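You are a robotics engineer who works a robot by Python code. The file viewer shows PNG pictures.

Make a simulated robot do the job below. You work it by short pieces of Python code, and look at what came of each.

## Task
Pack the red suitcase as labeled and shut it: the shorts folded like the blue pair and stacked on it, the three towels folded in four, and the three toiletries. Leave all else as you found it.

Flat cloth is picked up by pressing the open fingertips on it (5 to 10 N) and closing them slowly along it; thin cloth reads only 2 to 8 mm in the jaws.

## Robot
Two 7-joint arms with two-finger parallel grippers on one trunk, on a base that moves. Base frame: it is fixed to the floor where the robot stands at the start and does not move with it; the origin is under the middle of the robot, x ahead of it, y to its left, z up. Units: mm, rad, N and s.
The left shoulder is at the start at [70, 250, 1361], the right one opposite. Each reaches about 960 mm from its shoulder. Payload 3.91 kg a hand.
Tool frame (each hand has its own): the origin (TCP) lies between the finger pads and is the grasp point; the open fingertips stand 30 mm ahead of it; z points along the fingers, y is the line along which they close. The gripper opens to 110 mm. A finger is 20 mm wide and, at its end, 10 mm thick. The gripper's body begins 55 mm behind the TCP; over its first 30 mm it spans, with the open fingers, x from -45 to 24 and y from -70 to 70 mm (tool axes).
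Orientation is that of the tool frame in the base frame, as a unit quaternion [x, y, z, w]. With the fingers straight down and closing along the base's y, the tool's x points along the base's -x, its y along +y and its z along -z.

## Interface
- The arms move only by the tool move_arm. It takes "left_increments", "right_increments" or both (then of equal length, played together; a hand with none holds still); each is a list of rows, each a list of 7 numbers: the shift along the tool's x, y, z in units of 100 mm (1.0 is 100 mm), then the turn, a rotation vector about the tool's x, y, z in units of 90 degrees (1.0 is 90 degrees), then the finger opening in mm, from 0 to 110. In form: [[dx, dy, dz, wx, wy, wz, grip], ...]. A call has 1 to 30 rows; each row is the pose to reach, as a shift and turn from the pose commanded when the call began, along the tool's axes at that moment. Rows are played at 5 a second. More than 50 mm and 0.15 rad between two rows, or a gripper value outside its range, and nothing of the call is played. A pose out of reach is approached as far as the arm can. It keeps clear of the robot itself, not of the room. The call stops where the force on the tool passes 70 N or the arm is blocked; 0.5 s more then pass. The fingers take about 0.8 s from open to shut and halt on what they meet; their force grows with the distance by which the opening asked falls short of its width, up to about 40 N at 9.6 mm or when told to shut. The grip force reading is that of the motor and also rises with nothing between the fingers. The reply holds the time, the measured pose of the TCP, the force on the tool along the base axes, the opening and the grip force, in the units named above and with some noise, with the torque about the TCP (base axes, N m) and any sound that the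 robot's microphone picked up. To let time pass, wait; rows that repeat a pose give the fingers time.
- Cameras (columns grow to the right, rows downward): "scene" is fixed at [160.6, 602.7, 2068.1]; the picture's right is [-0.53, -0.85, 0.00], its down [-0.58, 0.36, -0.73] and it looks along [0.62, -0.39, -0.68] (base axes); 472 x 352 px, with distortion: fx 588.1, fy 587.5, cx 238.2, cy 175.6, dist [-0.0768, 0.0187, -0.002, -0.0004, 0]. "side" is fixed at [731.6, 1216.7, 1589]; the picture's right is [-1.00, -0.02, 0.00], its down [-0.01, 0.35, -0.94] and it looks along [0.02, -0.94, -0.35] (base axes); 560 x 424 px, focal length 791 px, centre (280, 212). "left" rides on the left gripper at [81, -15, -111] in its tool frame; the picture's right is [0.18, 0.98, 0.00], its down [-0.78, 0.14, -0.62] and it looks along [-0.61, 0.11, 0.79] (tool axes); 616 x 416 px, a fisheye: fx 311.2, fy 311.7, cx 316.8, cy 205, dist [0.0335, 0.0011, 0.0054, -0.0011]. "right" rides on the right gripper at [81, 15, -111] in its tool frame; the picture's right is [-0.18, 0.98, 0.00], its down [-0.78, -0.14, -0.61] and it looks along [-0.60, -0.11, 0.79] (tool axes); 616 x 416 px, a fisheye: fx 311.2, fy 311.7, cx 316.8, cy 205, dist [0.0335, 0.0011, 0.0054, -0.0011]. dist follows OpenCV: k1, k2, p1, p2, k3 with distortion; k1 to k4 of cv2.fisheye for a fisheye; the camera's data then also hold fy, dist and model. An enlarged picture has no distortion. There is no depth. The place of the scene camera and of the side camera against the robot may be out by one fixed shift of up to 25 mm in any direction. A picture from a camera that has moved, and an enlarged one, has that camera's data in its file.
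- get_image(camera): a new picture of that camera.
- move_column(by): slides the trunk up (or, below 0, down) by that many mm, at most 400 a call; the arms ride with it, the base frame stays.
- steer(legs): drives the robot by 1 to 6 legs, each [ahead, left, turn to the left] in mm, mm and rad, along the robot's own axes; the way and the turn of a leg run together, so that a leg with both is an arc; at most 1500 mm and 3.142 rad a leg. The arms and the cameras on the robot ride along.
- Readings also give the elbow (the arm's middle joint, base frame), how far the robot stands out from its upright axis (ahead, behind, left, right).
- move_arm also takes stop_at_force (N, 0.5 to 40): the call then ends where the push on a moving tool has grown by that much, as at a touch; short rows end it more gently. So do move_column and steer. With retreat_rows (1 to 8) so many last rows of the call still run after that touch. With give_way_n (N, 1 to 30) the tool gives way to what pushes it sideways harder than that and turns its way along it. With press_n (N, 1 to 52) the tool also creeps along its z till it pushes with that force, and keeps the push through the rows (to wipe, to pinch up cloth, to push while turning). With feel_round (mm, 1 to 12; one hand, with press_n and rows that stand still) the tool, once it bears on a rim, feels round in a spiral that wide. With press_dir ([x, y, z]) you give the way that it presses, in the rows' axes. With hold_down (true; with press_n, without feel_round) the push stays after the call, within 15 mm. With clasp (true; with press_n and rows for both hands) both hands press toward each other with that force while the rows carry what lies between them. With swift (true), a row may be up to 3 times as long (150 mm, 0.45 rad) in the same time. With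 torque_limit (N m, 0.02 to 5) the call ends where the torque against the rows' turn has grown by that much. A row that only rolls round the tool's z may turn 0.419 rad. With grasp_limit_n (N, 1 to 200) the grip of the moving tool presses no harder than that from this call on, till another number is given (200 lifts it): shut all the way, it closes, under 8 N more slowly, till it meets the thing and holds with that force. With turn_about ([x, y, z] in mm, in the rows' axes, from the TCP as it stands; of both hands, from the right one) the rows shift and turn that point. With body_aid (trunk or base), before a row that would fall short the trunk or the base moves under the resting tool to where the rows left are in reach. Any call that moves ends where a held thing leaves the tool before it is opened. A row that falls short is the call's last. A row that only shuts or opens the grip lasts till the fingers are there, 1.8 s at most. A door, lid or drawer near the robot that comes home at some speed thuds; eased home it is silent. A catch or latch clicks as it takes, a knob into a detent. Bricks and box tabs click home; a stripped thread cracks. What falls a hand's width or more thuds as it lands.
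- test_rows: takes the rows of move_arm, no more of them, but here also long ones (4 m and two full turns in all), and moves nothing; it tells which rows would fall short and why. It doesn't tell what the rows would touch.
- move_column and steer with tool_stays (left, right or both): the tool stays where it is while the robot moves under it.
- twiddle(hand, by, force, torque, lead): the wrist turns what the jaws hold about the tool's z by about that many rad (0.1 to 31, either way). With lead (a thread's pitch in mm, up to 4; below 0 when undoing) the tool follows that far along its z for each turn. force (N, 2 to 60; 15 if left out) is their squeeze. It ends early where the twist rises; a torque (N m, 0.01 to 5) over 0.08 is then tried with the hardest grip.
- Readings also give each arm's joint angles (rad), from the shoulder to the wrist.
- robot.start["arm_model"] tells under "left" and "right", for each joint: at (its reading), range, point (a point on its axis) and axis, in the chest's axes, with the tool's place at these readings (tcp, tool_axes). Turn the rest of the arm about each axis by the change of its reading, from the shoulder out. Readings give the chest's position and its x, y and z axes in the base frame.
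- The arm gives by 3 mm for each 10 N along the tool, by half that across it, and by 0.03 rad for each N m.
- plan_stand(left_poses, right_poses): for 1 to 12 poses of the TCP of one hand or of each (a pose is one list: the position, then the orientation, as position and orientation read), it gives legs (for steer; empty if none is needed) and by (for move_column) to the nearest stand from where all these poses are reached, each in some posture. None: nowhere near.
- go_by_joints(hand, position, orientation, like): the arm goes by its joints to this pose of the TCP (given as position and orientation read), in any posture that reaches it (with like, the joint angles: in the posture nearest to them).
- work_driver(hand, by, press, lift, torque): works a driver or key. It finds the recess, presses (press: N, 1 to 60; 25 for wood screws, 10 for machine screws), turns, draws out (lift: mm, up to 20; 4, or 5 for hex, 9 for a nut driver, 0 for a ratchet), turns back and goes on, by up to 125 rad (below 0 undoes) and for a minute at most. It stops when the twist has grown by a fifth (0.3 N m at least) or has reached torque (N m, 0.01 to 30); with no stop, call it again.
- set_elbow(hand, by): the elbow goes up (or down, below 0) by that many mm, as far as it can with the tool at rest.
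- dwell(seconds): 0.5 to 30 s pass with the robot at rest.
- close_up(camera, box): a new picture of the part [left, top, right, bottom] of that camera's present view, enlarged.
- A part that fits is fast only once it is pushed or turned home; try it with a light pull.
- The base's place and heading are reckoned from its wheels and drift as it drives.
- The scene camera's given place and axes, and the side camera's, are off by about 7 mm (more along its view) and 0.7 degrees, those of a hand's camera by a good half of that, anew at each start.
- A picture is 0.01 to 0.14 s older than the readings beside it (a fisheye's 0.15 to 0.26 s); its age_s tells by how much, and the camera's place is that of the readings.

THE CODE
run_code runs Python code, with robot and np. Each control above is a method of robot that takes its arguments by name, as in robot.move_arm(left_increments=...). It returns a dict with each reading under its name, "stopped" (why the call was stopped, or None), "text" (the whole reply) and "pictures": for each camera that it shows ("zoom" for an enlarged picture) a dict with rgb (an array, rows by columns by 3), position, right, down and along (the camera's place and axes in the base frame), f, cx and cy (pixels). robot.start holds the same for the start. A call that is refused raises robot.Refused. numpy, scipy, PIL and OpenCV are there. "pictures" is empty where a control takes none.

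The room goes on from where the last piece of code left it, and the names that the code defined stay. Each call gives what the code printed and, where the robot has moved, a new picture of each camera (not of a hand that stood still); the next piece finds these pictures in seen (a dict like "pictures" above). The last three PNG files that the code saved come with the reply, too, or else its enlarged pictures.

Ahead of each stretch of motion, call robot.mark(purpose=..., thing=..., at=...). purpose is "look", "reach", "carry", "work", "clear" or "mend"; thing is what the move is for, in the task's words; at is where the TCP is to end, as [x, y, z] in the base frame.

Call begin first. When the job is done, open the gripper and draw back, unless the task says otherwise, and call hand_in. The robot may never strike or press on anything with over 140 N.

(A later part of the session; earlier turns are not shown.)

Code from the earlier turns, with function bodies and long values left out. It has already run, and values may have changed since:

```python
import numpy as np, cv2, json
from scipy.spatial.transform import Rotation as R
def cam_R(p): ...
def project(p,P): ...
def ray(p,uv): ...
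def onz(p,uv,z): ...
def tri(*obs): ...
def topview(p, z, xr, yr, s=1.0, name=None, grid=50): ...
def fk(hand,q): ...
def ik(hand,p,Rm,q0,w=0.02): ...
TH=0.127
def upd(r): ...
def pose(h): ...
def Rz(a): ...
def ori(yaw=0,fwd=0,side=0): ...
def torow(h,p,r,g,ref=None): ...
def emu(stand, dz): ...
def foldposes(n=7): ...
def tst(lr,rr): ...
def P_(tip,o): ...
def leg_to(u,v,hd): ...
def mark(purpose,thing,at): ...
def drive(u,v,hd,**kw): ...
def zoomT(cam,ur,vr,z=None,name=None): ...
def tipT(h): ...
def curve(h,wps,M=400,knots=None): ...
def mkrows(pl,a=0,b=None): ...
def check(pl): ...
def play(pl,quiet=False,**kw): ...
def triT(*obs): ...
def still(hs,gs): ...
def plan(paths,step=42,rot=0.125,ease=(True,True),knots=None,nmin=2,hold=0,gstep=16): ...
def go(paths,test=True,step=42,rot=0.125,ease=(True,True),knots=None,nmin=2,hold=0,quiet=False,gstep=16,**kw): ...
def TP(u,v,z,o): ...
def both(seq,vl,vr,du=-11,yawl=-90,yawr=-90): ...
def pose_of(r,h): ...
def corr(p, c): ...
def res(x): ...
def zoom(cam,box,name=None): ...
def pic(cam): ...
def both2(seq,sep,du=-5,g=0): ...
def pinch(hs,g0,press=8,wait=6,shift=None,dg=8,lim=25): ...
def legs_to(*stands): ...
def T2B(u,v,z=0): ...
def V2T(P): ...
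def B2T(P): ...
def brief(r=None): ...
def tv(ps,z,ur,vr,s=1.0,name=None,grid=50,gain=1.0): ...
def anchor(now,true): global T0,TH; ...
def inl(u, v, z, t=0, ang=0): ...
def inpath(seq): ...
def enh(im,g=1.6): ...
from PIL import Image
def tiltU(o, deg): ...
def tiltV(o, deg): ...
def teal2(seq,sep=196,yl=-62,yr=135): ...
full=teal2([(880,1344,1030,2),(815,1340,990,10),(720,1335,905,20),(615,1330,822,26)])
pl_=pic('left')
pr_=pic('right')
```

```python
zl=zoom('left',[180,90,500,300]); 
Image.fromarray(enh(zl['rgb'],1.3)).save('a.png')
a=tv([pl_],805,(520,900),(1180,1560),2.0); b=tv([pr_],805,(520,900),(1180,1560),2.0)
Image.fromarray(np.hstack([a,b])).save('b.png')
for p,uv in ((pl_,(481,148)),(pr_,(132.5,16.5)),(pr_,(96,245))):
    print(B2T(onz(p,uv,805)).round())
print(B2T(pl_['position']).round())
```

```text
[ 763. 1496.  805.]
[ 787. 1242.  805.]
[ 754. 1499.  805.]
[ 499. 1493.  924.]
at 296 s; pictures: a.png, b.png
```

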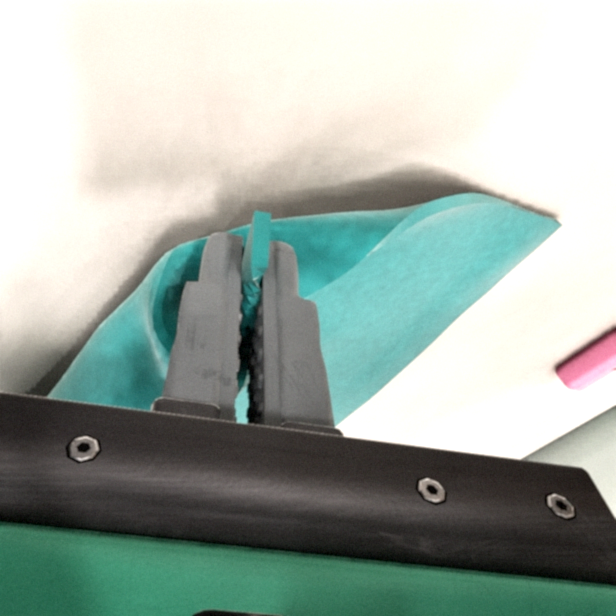

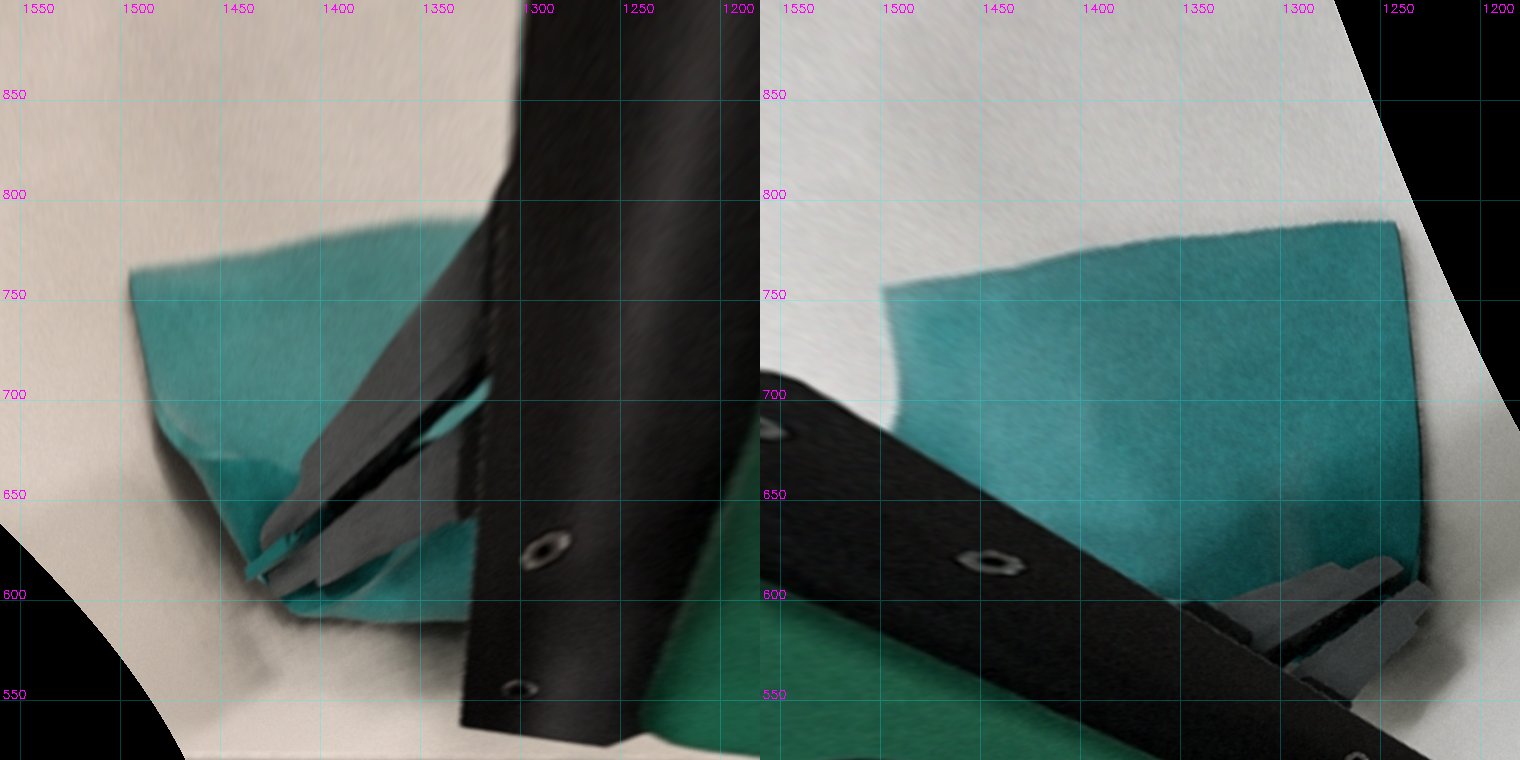

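```python
mark('clear','teal towel',T2B(660,1470,960))
r=go({'left':[((603,1429,822),None,30),((590,1440,850),tiltU(ori(-64),22),44),((650,1475,930),ori(-90,0,0),50)],
      'right':[((600,1231,822),None,30),((590,1226,850),tiltU(ori(130),22),44),((660,1235,930),ori(90,0,0),50)]},knots=[0,0.22,0.45,1],gstep=14)
def look2(ur,vr,s=2.0,z=805):
    global pl_,pr_
    pl_=pic('left'); pr_=pic('right')
    Image.fromarray(np.hstack([enh(pl_['rgb'],1.3),enh(pr_['rgb'],1.3)])).resize((1848,624)).save('a.png')
    a=tv([pl_],z,ur,vr,s); b=tv([pr_],z,ur,vr,s)
    Image.fromarray(np.hstack([a,b])).save('b.png')
look2((500,880),(1180,1560))
```

```text
NOT PLAYED 11 rows: left hand would fall short: row 3, 4, 5, 6 (row 3: joint 4 at its end (1 is at the shoulder); short by 5.0 mm and 0.017 rad; another posture of the arm reaches the last pose)
Traceback (most recent call last):
  File "code105", line 2, in <module>
    r=go({'left':[((603,1429,822),None,30),((590,1440,850),tiltU(ori(-64),22),44),((650,1475,930),ori(-90,0,0),50)],
  File "code24", line 27, in go
    if 'every row is in reach' not in t: print('NOT PLAYED',t); raise RuntimeError('reach')
                                                                ^^^^^^^^^^^^^^^^^^^^^^^^^^^
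RuntimeError: reach
at 296 s; pictures: scene, side
```

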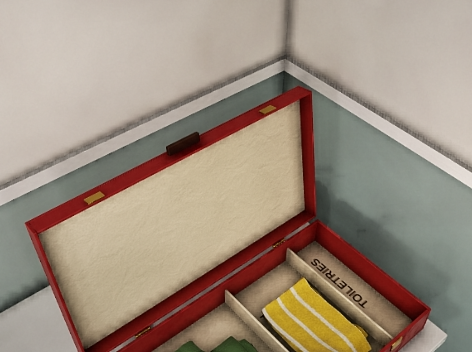

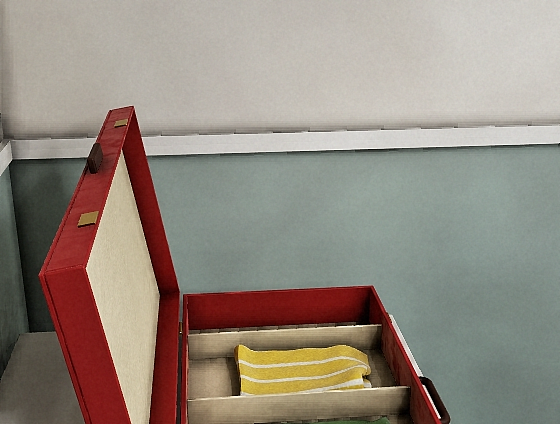

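```python
def look2(ur,vr,s=2.0,z=805):
    global pl_,pr_
    pl_=pic('left'); pr_=pic('right')
    Image.fromarray(np.hstack([enh(pl_['rgb'],1.3),enh(pr_['rgb'],1.3)])).resize((1848,624)).save('a.png')
    a=tv([pl_],z,ur,vr,s); b=tv([pr_],z,ur,vr,s)
    Image.fromarray(np.hstack([a,b])).save('b.png')
r=go({'left':[((605,1429,822),None,30),((598,1442,852),tiltU(ori(-64),13),44),((650,1490,930),ori(-90,0,0),50)],
      'right':[((601,1231,822),None,30),((594,1226,852),tiltU(ori(130),15),44),((660,1225,930),ori(90,0,0),50)]},knots=[0,0.22,0.45,1],gstep=14)
look2((500,880),(1180,1560))
```

```text
t 299.5 base(T) [ 207. 1275.] -1.0 chest z 1161.1
  left tip [ 649.3 1490.9  930. ] z [ 0.01  0.   -1.  ] yaw -90 grip 50.6 0.0 F [0.4 0.4 0. ] elbow [ 525. 1823. 1262.]
  right tip [ 660.1 1225.5  929.6] z [-0.   -0.01 -1.  ] yaw 90 grip 49.9 0.1 F [-0.3  0.   0.2] elbow [ 636.  856. 1138.]
  >> ["left joints allow a turn about the tool's z of: [2.618, -3.316]", "right joints allow a turn about the tool's z of: [2.967, -2.967]"]
at 300 s; pictures: scene, right, left, side, a.png, b.png
```

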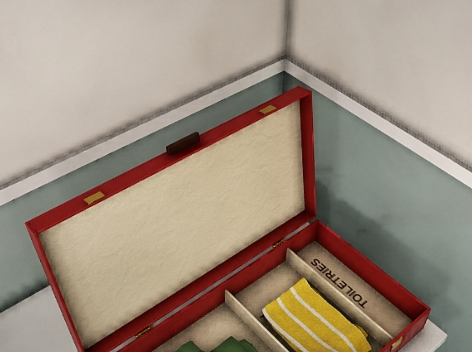

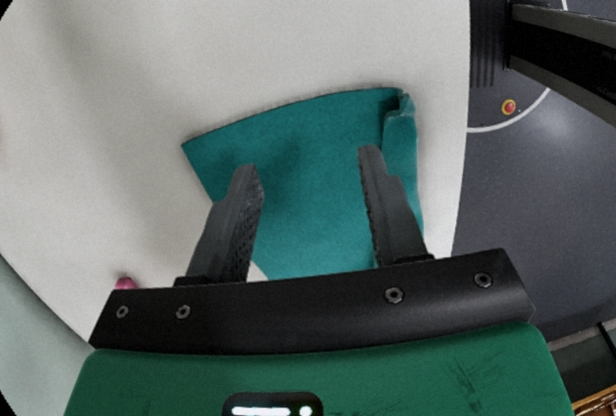

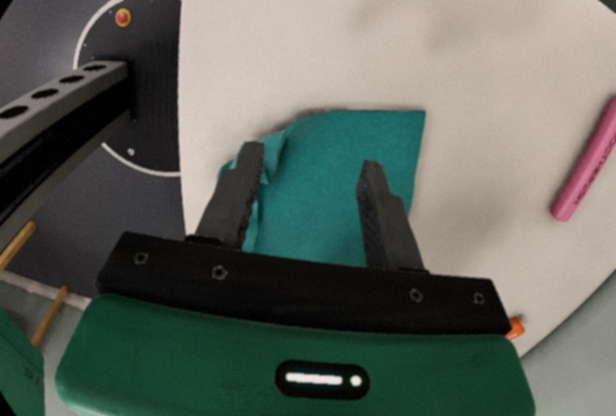

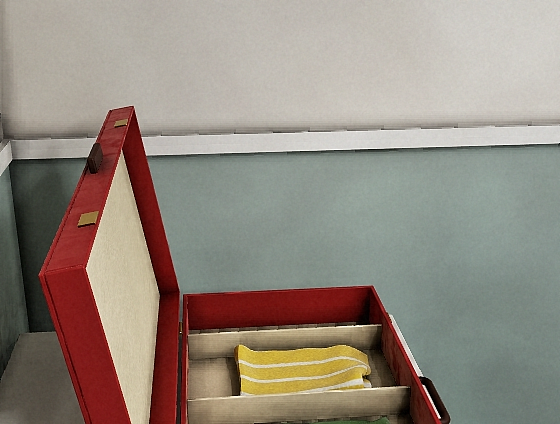

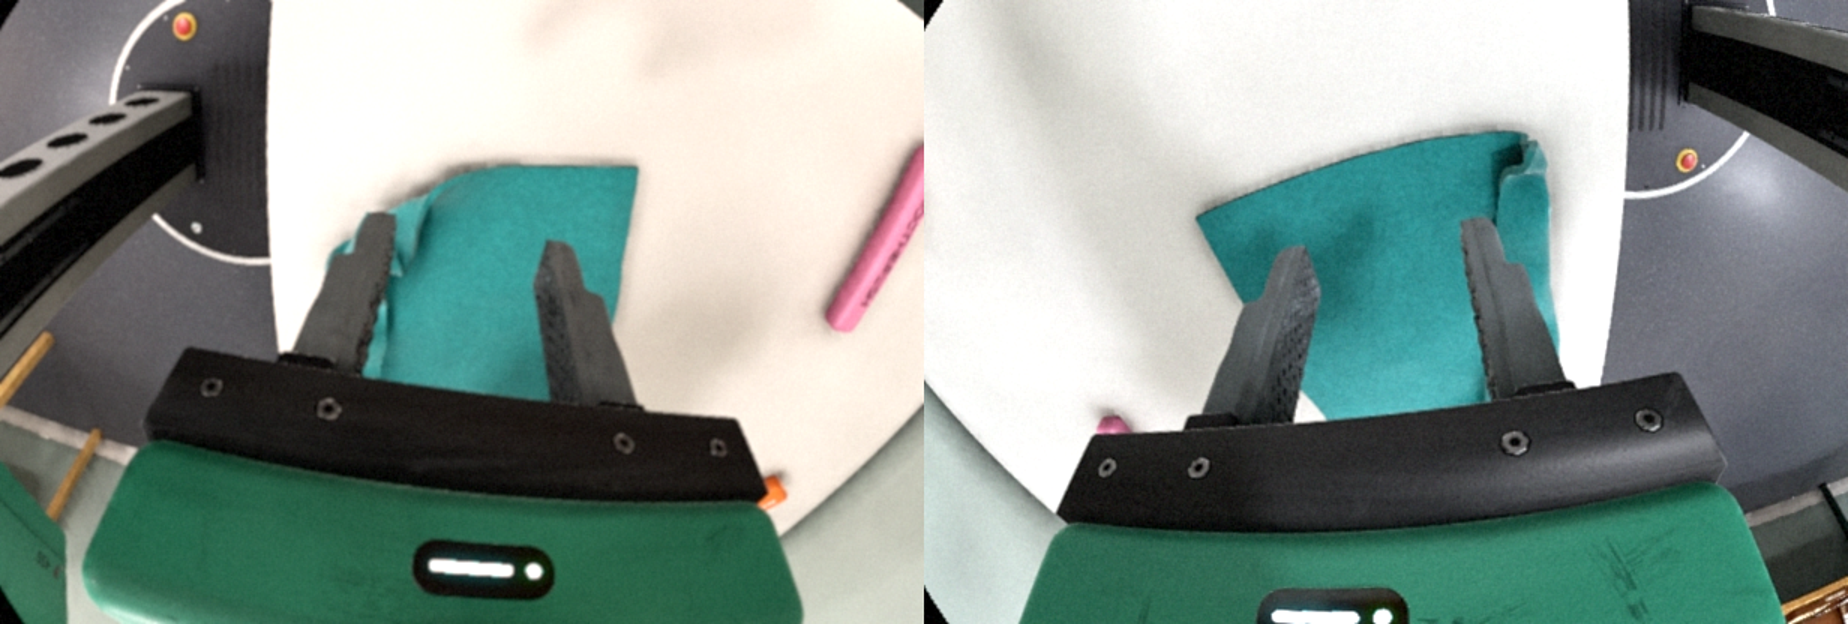

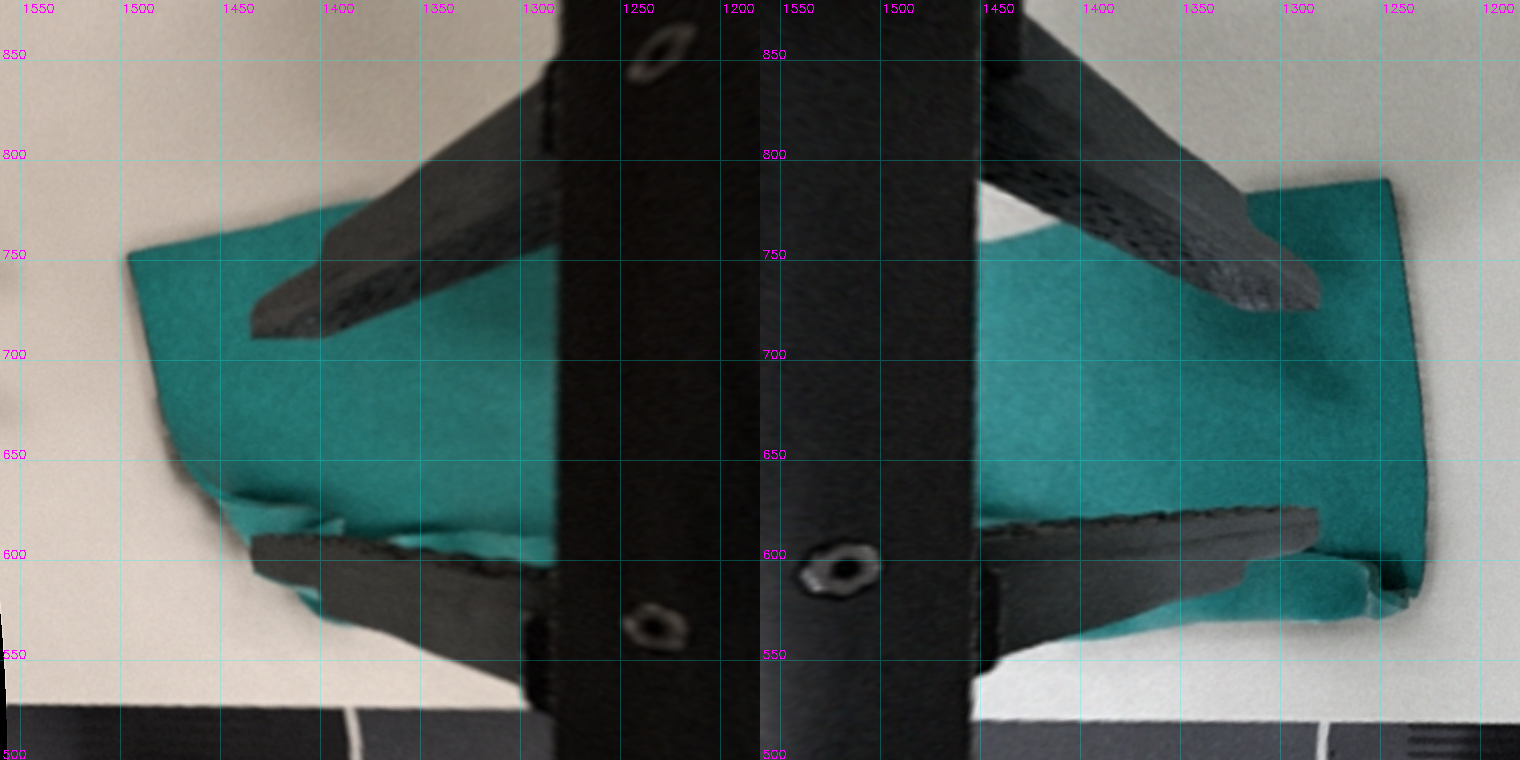

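```python
zl=zoom('left',[195,90,355,260]); zr=zoom('right',[320,70,480,270])
Image.fromarray(enh(zl['rgb'],1.5)).resize((zl['rgb'].shape[1]*3//2,zl['rgb'].shape[0]*3//2)).save('a.png')
Image.fromarray(enh(zr['rgb'],1.5)).resize((zr['rgb'].shape[1]*3//2,zr['rgb'].shape[0]*3//2)).save('b.png')
a=tv([zl],812,(520,720),(1280,1520),3.0,gain=1.5); b=tv([zr],812,(520,720),(1200,1440),3.0,gain=1.5)
Image.fromarray(np.hstack([a,b])).save('c.png')
```

```text
at 300 s; pictures: a.png, b.png, c.png
```

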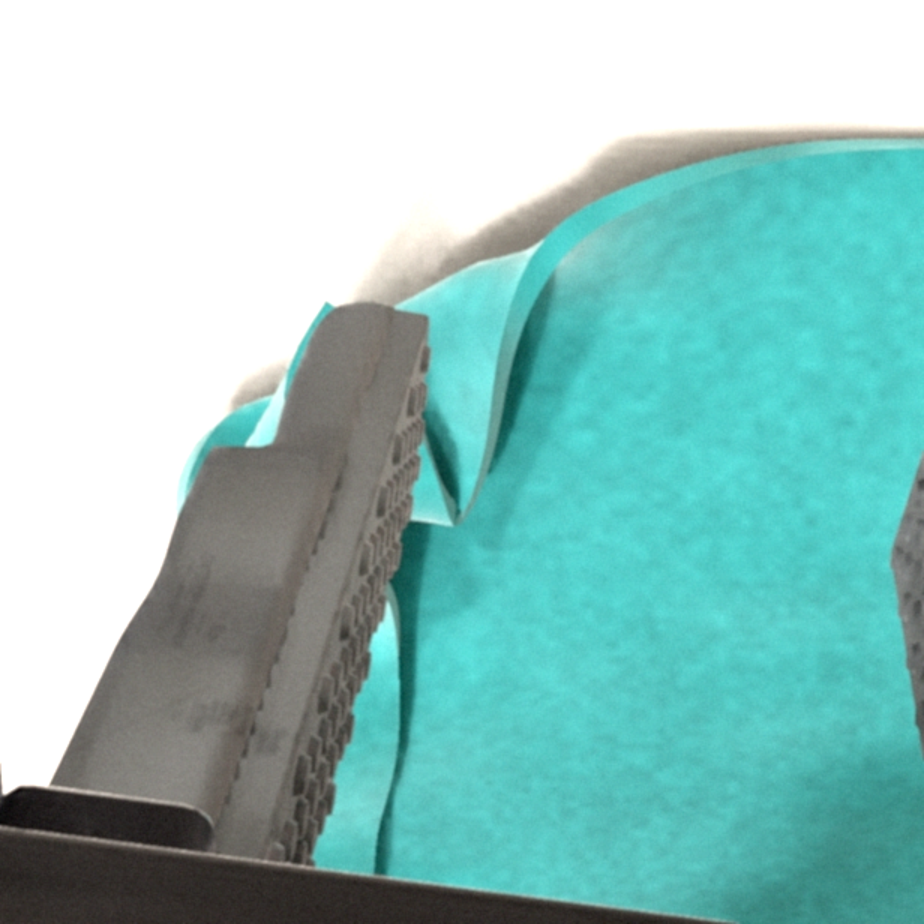

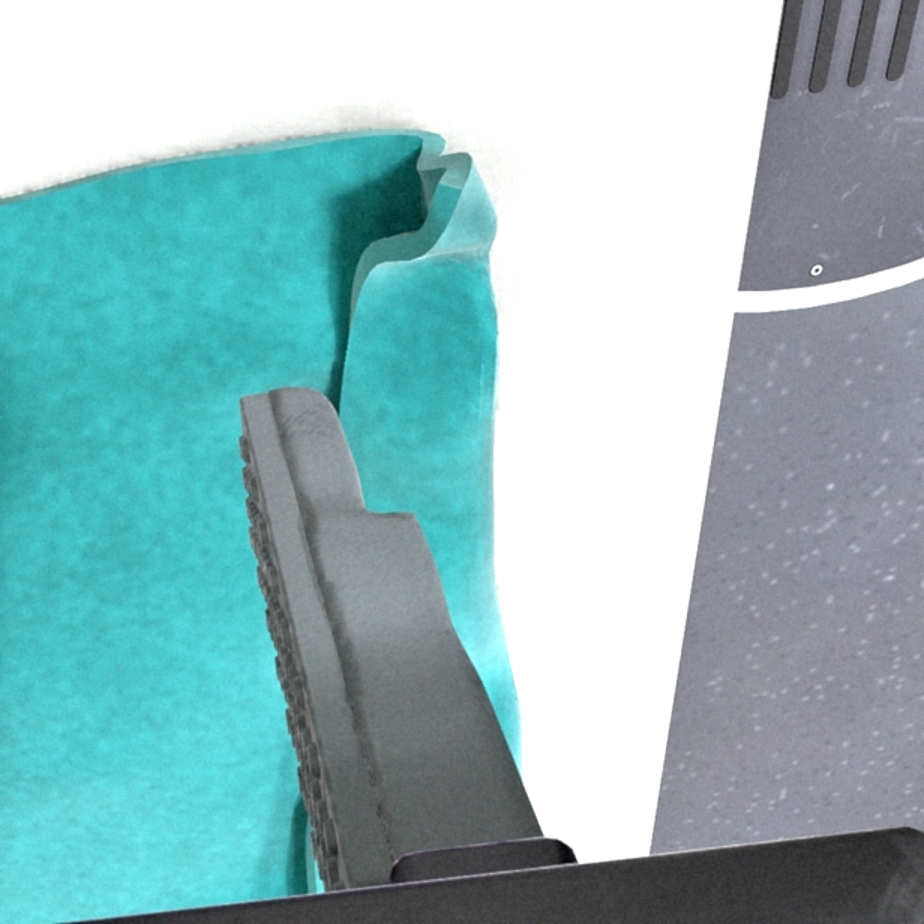

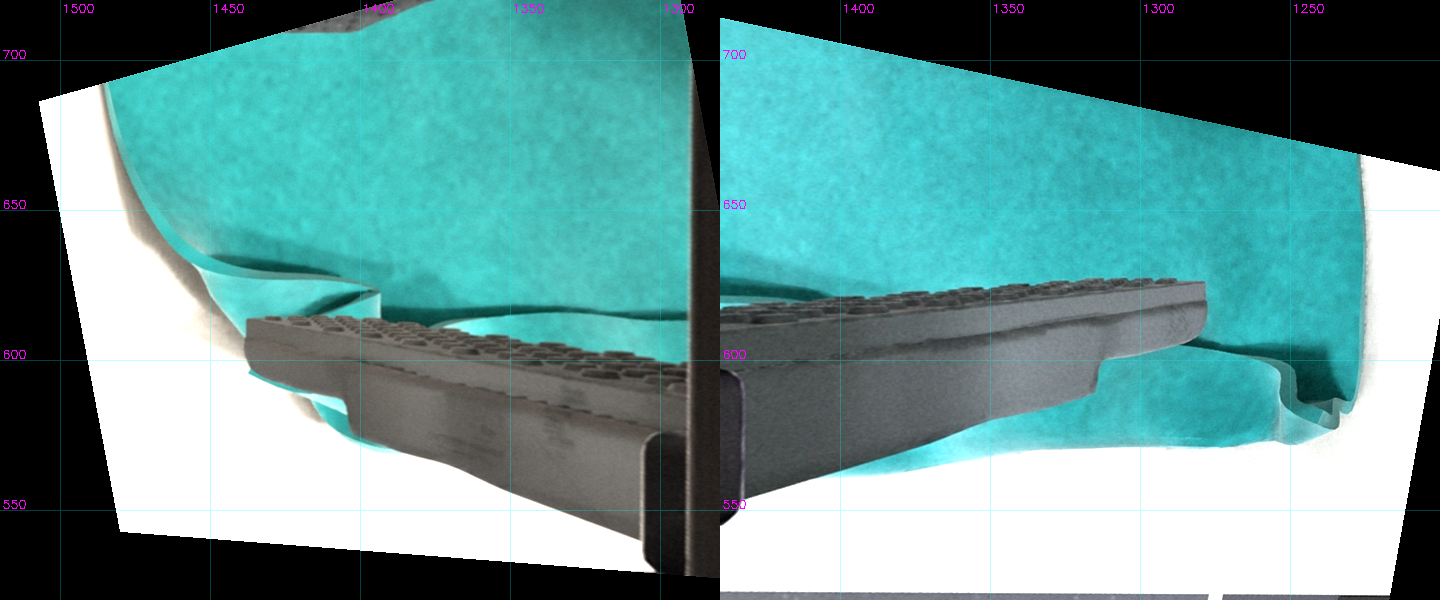

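```python
mark('reach','teal towel',T2B(660,1255,835))
r=go({'left':[((690,1420,860),ori(-92,6),50),((688,1402,810.5),ori(-94,8),50)],
      'right':[((660,1248,860),ori(95,0),50),((660,1254,810),ori(97,0),50)]},step=36)
mark('work','teal towel',T2B(660,1255,835))
r=go({'right':[((660,1254,804.5),None,50)]},step=4,nmin=2,stop_at_force=6)
```

```text
t 301.2 base(T) [ 207. 1275.] -1.0 chest z 1160.6
  left tip [ 687.2 1402.   810.8] z [-0.01 -0.14 -0.99] yaw -94 grip 50.6 0.0 F [0.8 0.2 0.1] elbow [ 607. 1752. 1200.]
  right tip [ 660.  1254.1  809.9] z [ 0.  0. -1.] yaw 97 grip 49.9 0.1 F [-0.4  0.2  0.2] elbow [ 636.  885. 1070.]
  >> ["left joints allow a turn about the tool's z of: [2.618, -3.316]", "right joints allow a turn about the tool's z of: [3.316, -2.793]"]
STOPPED: stopped in row 2 (right hand): the force on the tool changed by as much as was asked; the commanded pose now lies on the row's line, as far along as the tool got
t 302.5 base(T) [ 207. 1275.] -1.0 chest z 1161.1
  left tip [ 687.5 1401.9  810.5] z [-0.01 -0.14 -0.99] yaw -94 grip 50.6 0.0 F [ 0.4 -0.   0.2] elbow [ 607. 1751. 1200.]
  right tip [ 659.7 1254.   807.4] z [ 0.  0. -1.] yaw 97 grip 49.6 0.0 F [-0.5  0.5  2.4] elbow [ 637.  884. 1073.]
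  >> ["right joints allow a turn about the tool's z of: [3.316, -2.793]", "stopped in row 2 (right hand): the force on the tool changed by as much as was asked; the commanded pose now lies on the row's line, as far along as the tool got"]
at 302 s; pictures: scene, right, left, side
```

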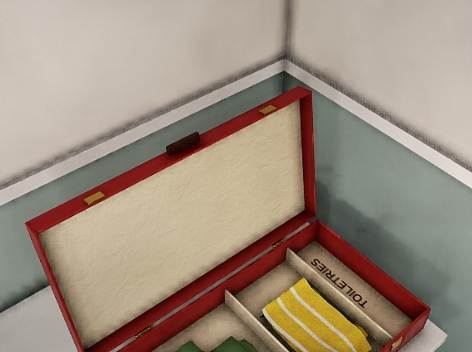

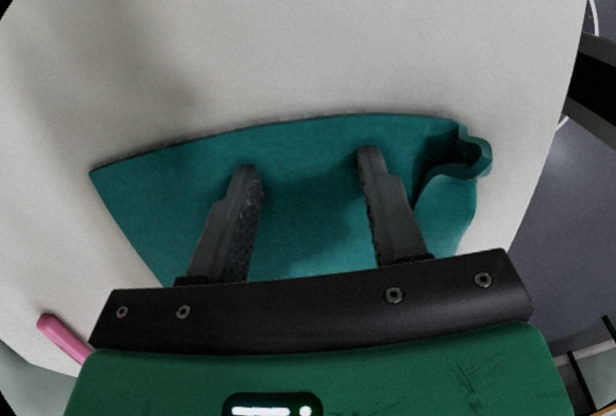

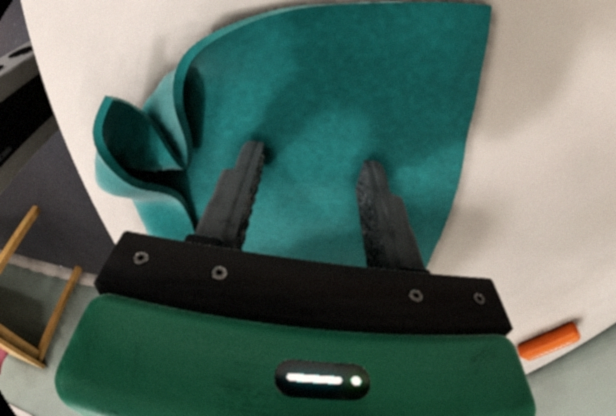

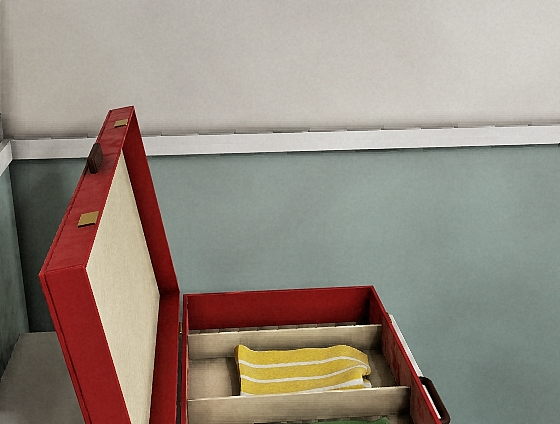

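```python
pl_=pic('left'); 
mark('work','teal towel',T2B(555,1435,840))
r=go({'left':[((640,1406,811),ori(-96,6),50),((590,1420,810),ori(-102,4),50),((552,1438,810),ori(-105,3),50)],
      'right':[((660,1254,806),None,50)]*3},step=16,knots=[0,0.33,0.7,1])
look2((480,860),(1180,1560))
```

```text
t 305.5 base(T) [ 207. 1275.] -1.0 chest z 1161.7
  left tip [ 552.4 1438.5  809.8] z [-0.01 -0.05 -1.  ] yaw -105 grip 50.6 0.1 F [ 0.2 -0.1  0. ] elbow [ 582. 1785. 1186.]
  right tip [ 660.2 1254.3  806.9] z [ 0.  0. -1.] yaw 97 grip 49.6 0.0 F [-1.1 -0.1  4.9] elbow [ 637.  885. 1073.]
  >> ["left joints allow a turn about the tool's z of: [2.967, -3.316]", "right joints allow a turn about the tool's z of: [3.316, -2.793]"]
at 306 s; pictures: scene, left, side, a.png, b.png
```

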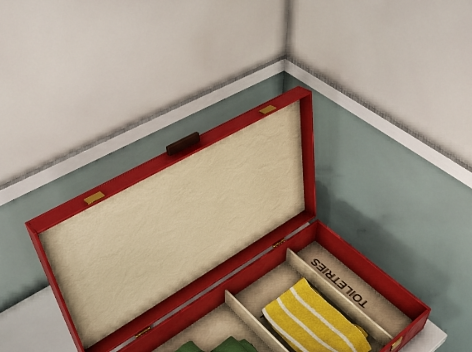

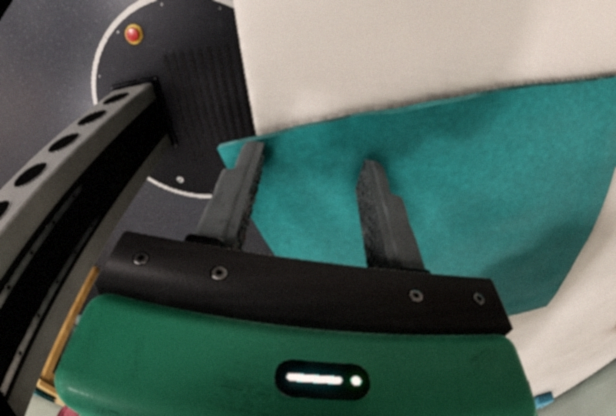

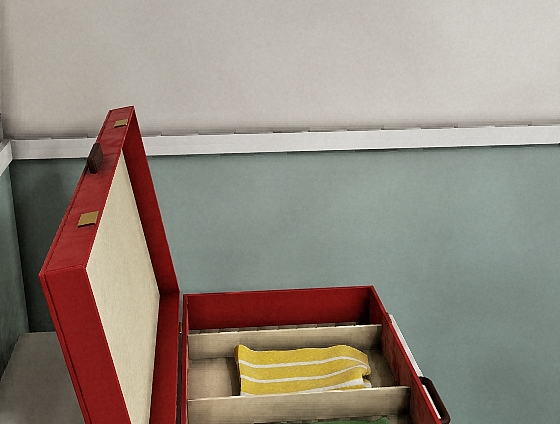

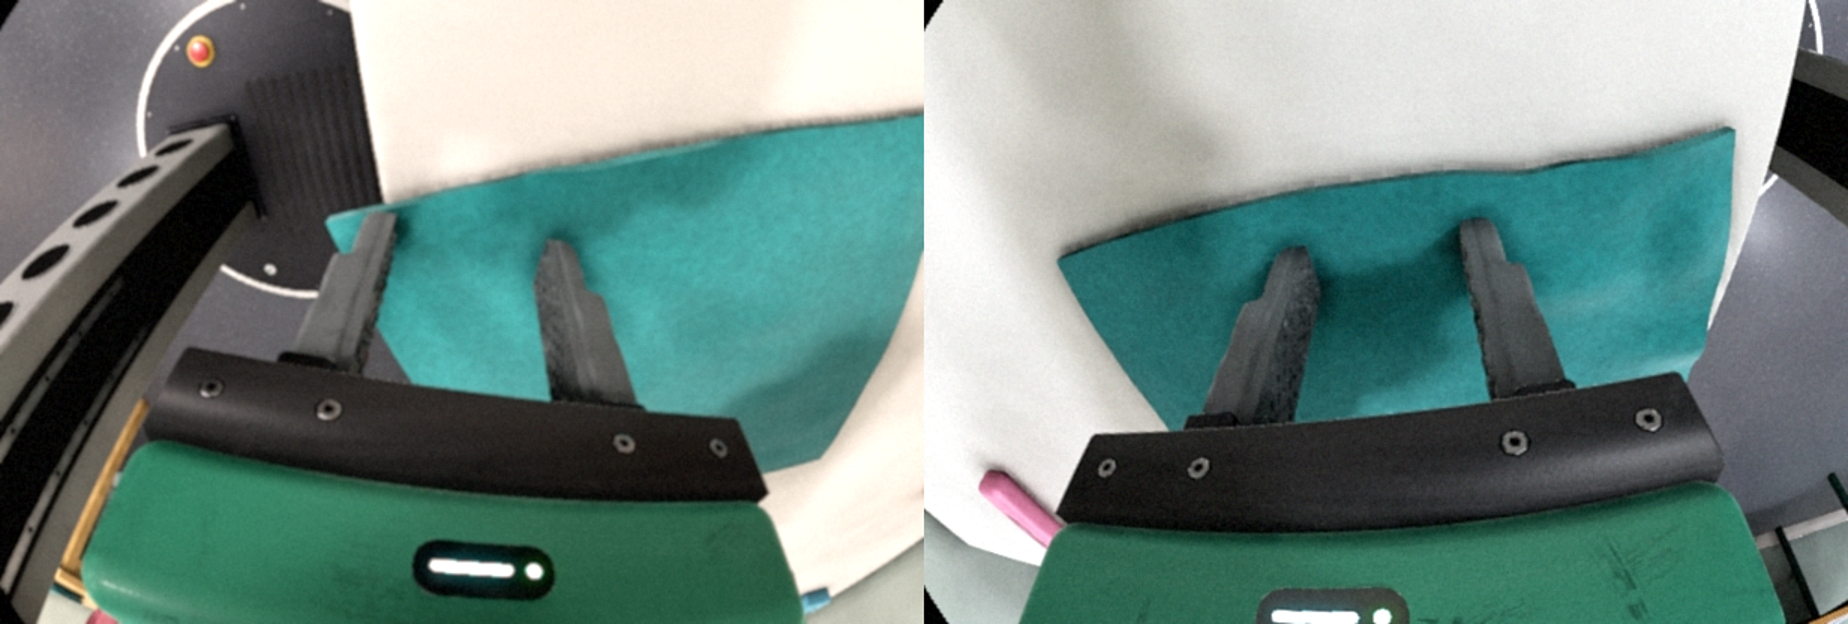

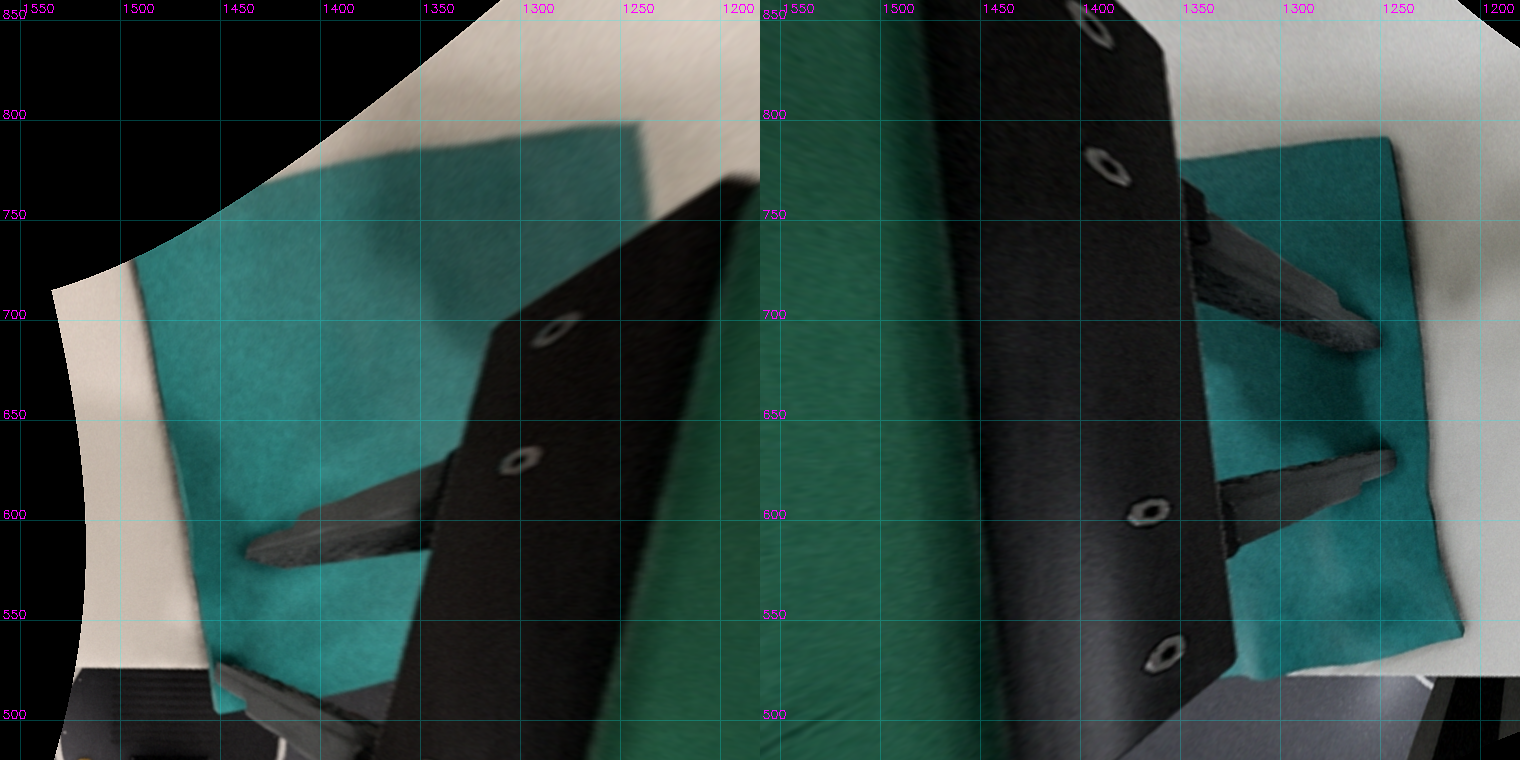

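```python
mark('reach','teal towel',T2B(633,1446,837))
r=go({'left':[((575,1440,826),ori(-98),50),((620,1445,826),ori(-85),50),((633,1446,811),ori(-82),50)]},step=30)
mark('work','teal towel',T2B(633,1446,835))
r=pinch(['left','right'],50,press=8,wait=5)
look2((480,860),(1180,1560))
```

```text
t 307.0 base(T) [ 207. 1275.] -1.0 chest z 1161.3
  left tip [ 632.9 1445.7  811. ] z [ 0.   -0.01 -1.  ] yaw -82 grip 50.6 0.0 F [0.6 0.1 0.3] elbow [ 587. 1778. 1191.]
  right tip [ 660.2 1254.3  806.9] z [ 0.  0. -1.] yaw 97 grip 49.6 0.1 F [-0.6 -0.   4.7] elbow [ 637.  886. 1072.]
  >> ["left joints allow a turn about the tool's z of: [3.142, -2.967]"]
t 311.2 base(T) [ 207. 1275.] -1.0 chest z 1161.3
  left tip [ 632.5 1445.1  805.2] z [ 0.  0. -1.] yaw -82 grip 4.8 23.3 F [-1.3  0.4  8.4] elbow [ 590. 1776. 1187.]
  right tip [ 660.9 1254.5  806.4] z [ 0.01  0.   -1.  ] yaw 97 grip 4.5 25.5 F [ 0.9 -0.9  7.1] elbow [ 637.  886. 1072.]
at 311 s; pictures: scene, right, left, side, a.png, b.png
```

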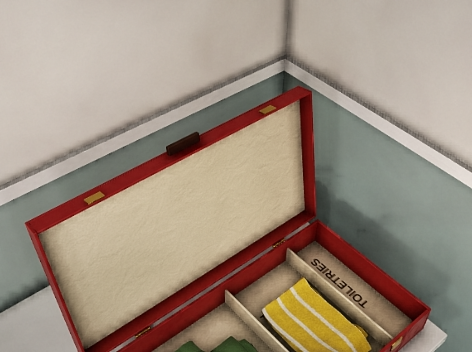

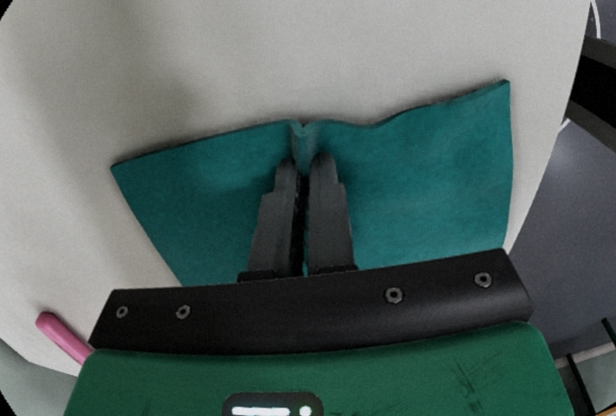

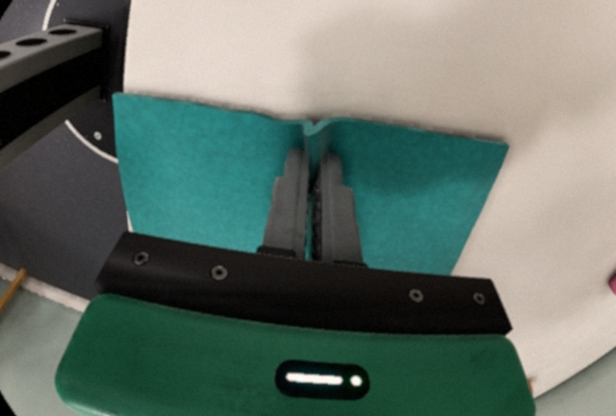

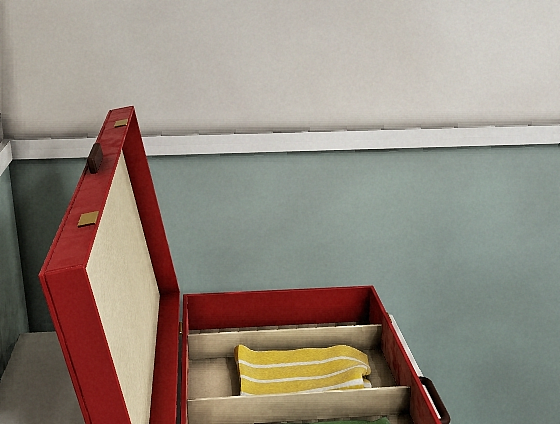

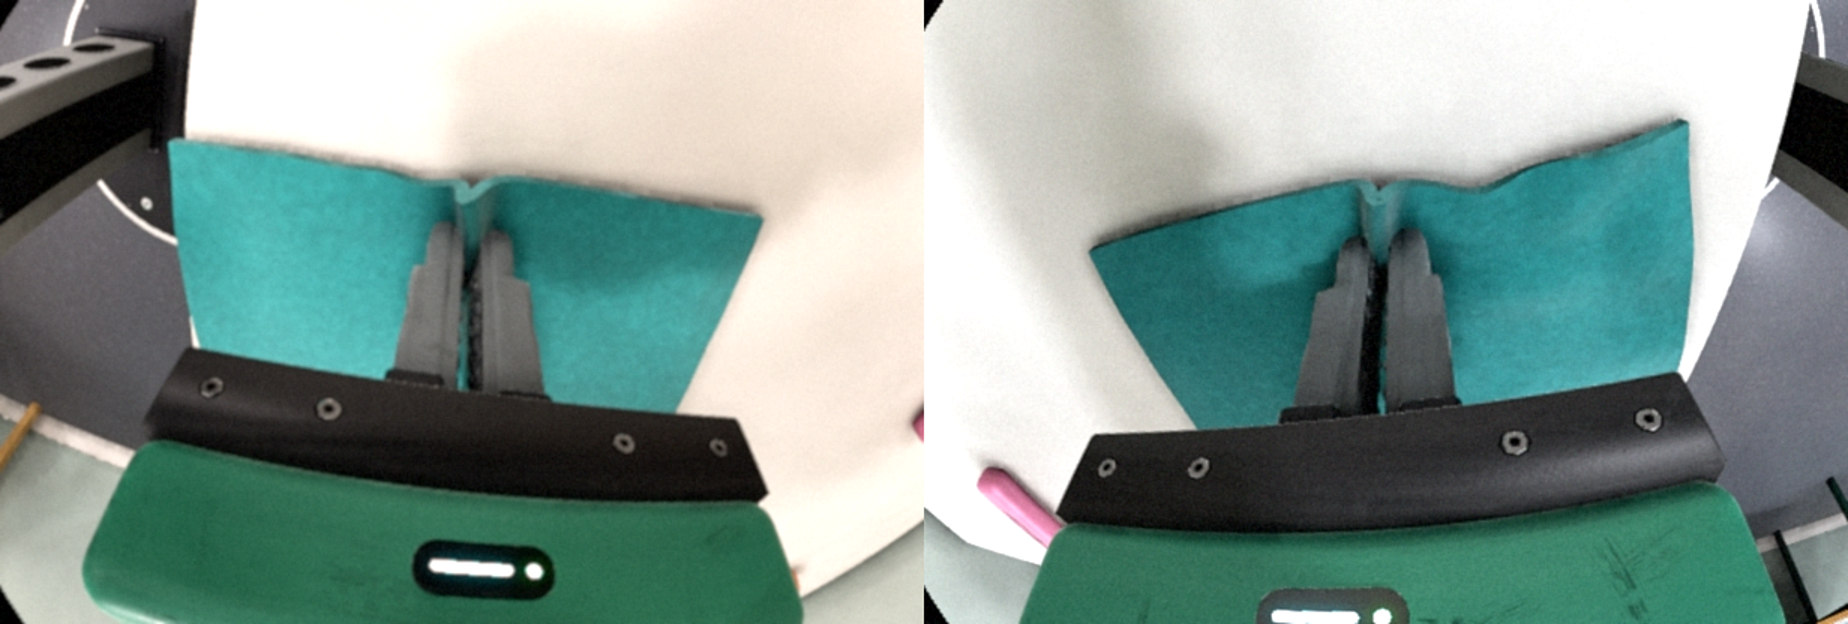

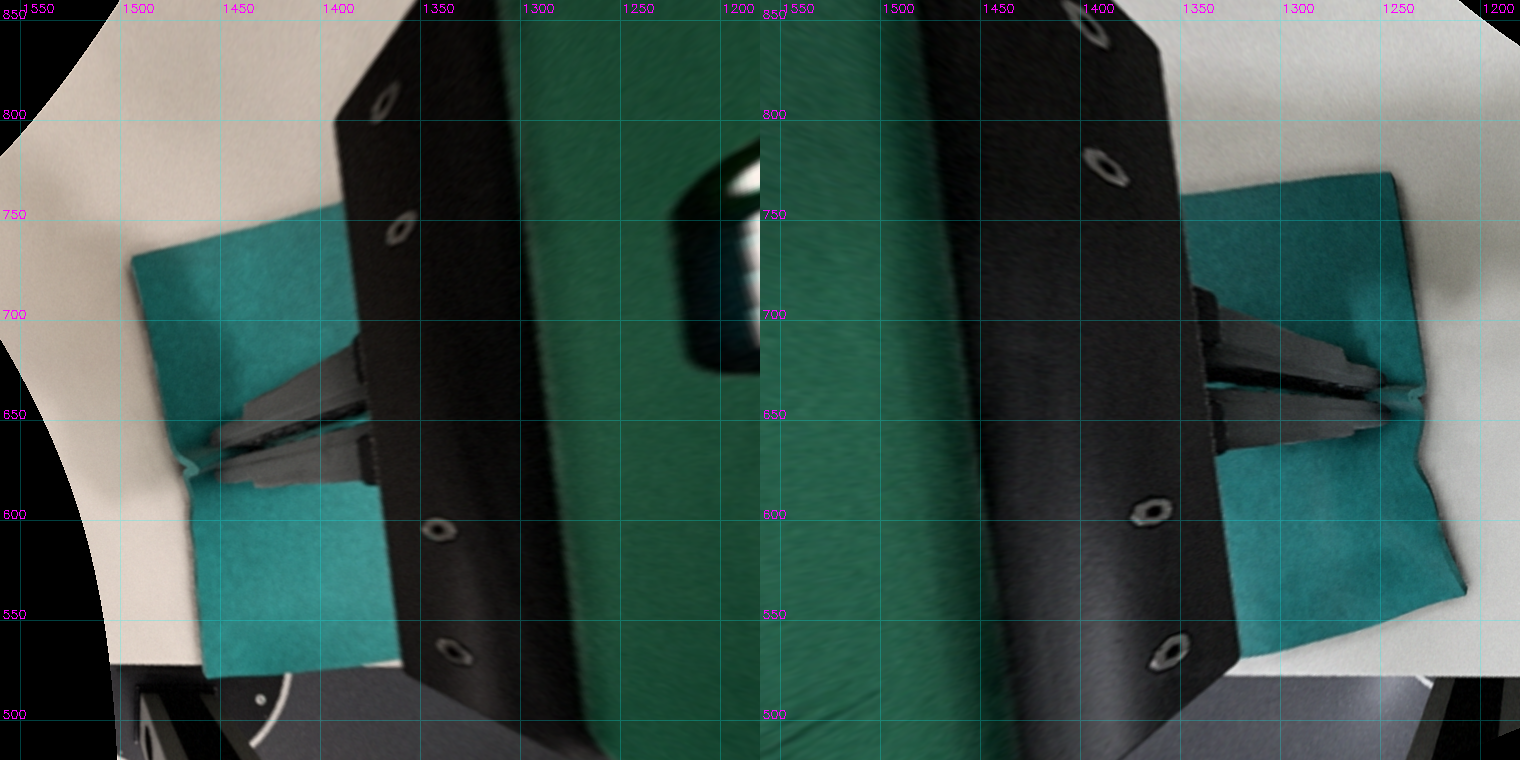

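```python
mark('work','teal towel',T2B(655,1345,985))
P=both2([(660,1348,955,0)],194)
P['left']=[((636,1445.5,860),ori(-84),0)]+P['left']; P['right']=[((657,1253.5,860),ori(95),0)]+P['right']
r=go(P,step=36)
look2((480,860),(1180,1560))
```

```text
t 313.0 base(T) [ 207. 1275.] -1.0 chest z 1161.1
  left tip [ 660.8 1445.7  951.9] z [-0. -0. -1.] yaw -90 grip 4.5 22.6 F [ 0.4  0.1 -0.2] elbow [ 559. 1792. 1262.]
  right tip [ 655.2 1251.6  952.3] z [-0.  0. -1.] yaw 90 grip 4.2 24.9 F [-0.2  0.2  0. ] elbow [ 646.  882. 1145.]
  >> ["left joints allow a turn about the tool's z of: [2.793, -3.316]", "right joints allow a turn about the tool's z of: [2.967, -2.967]"]
at 313 s; pictures: scene, right, left, side, a.png, b.png
```

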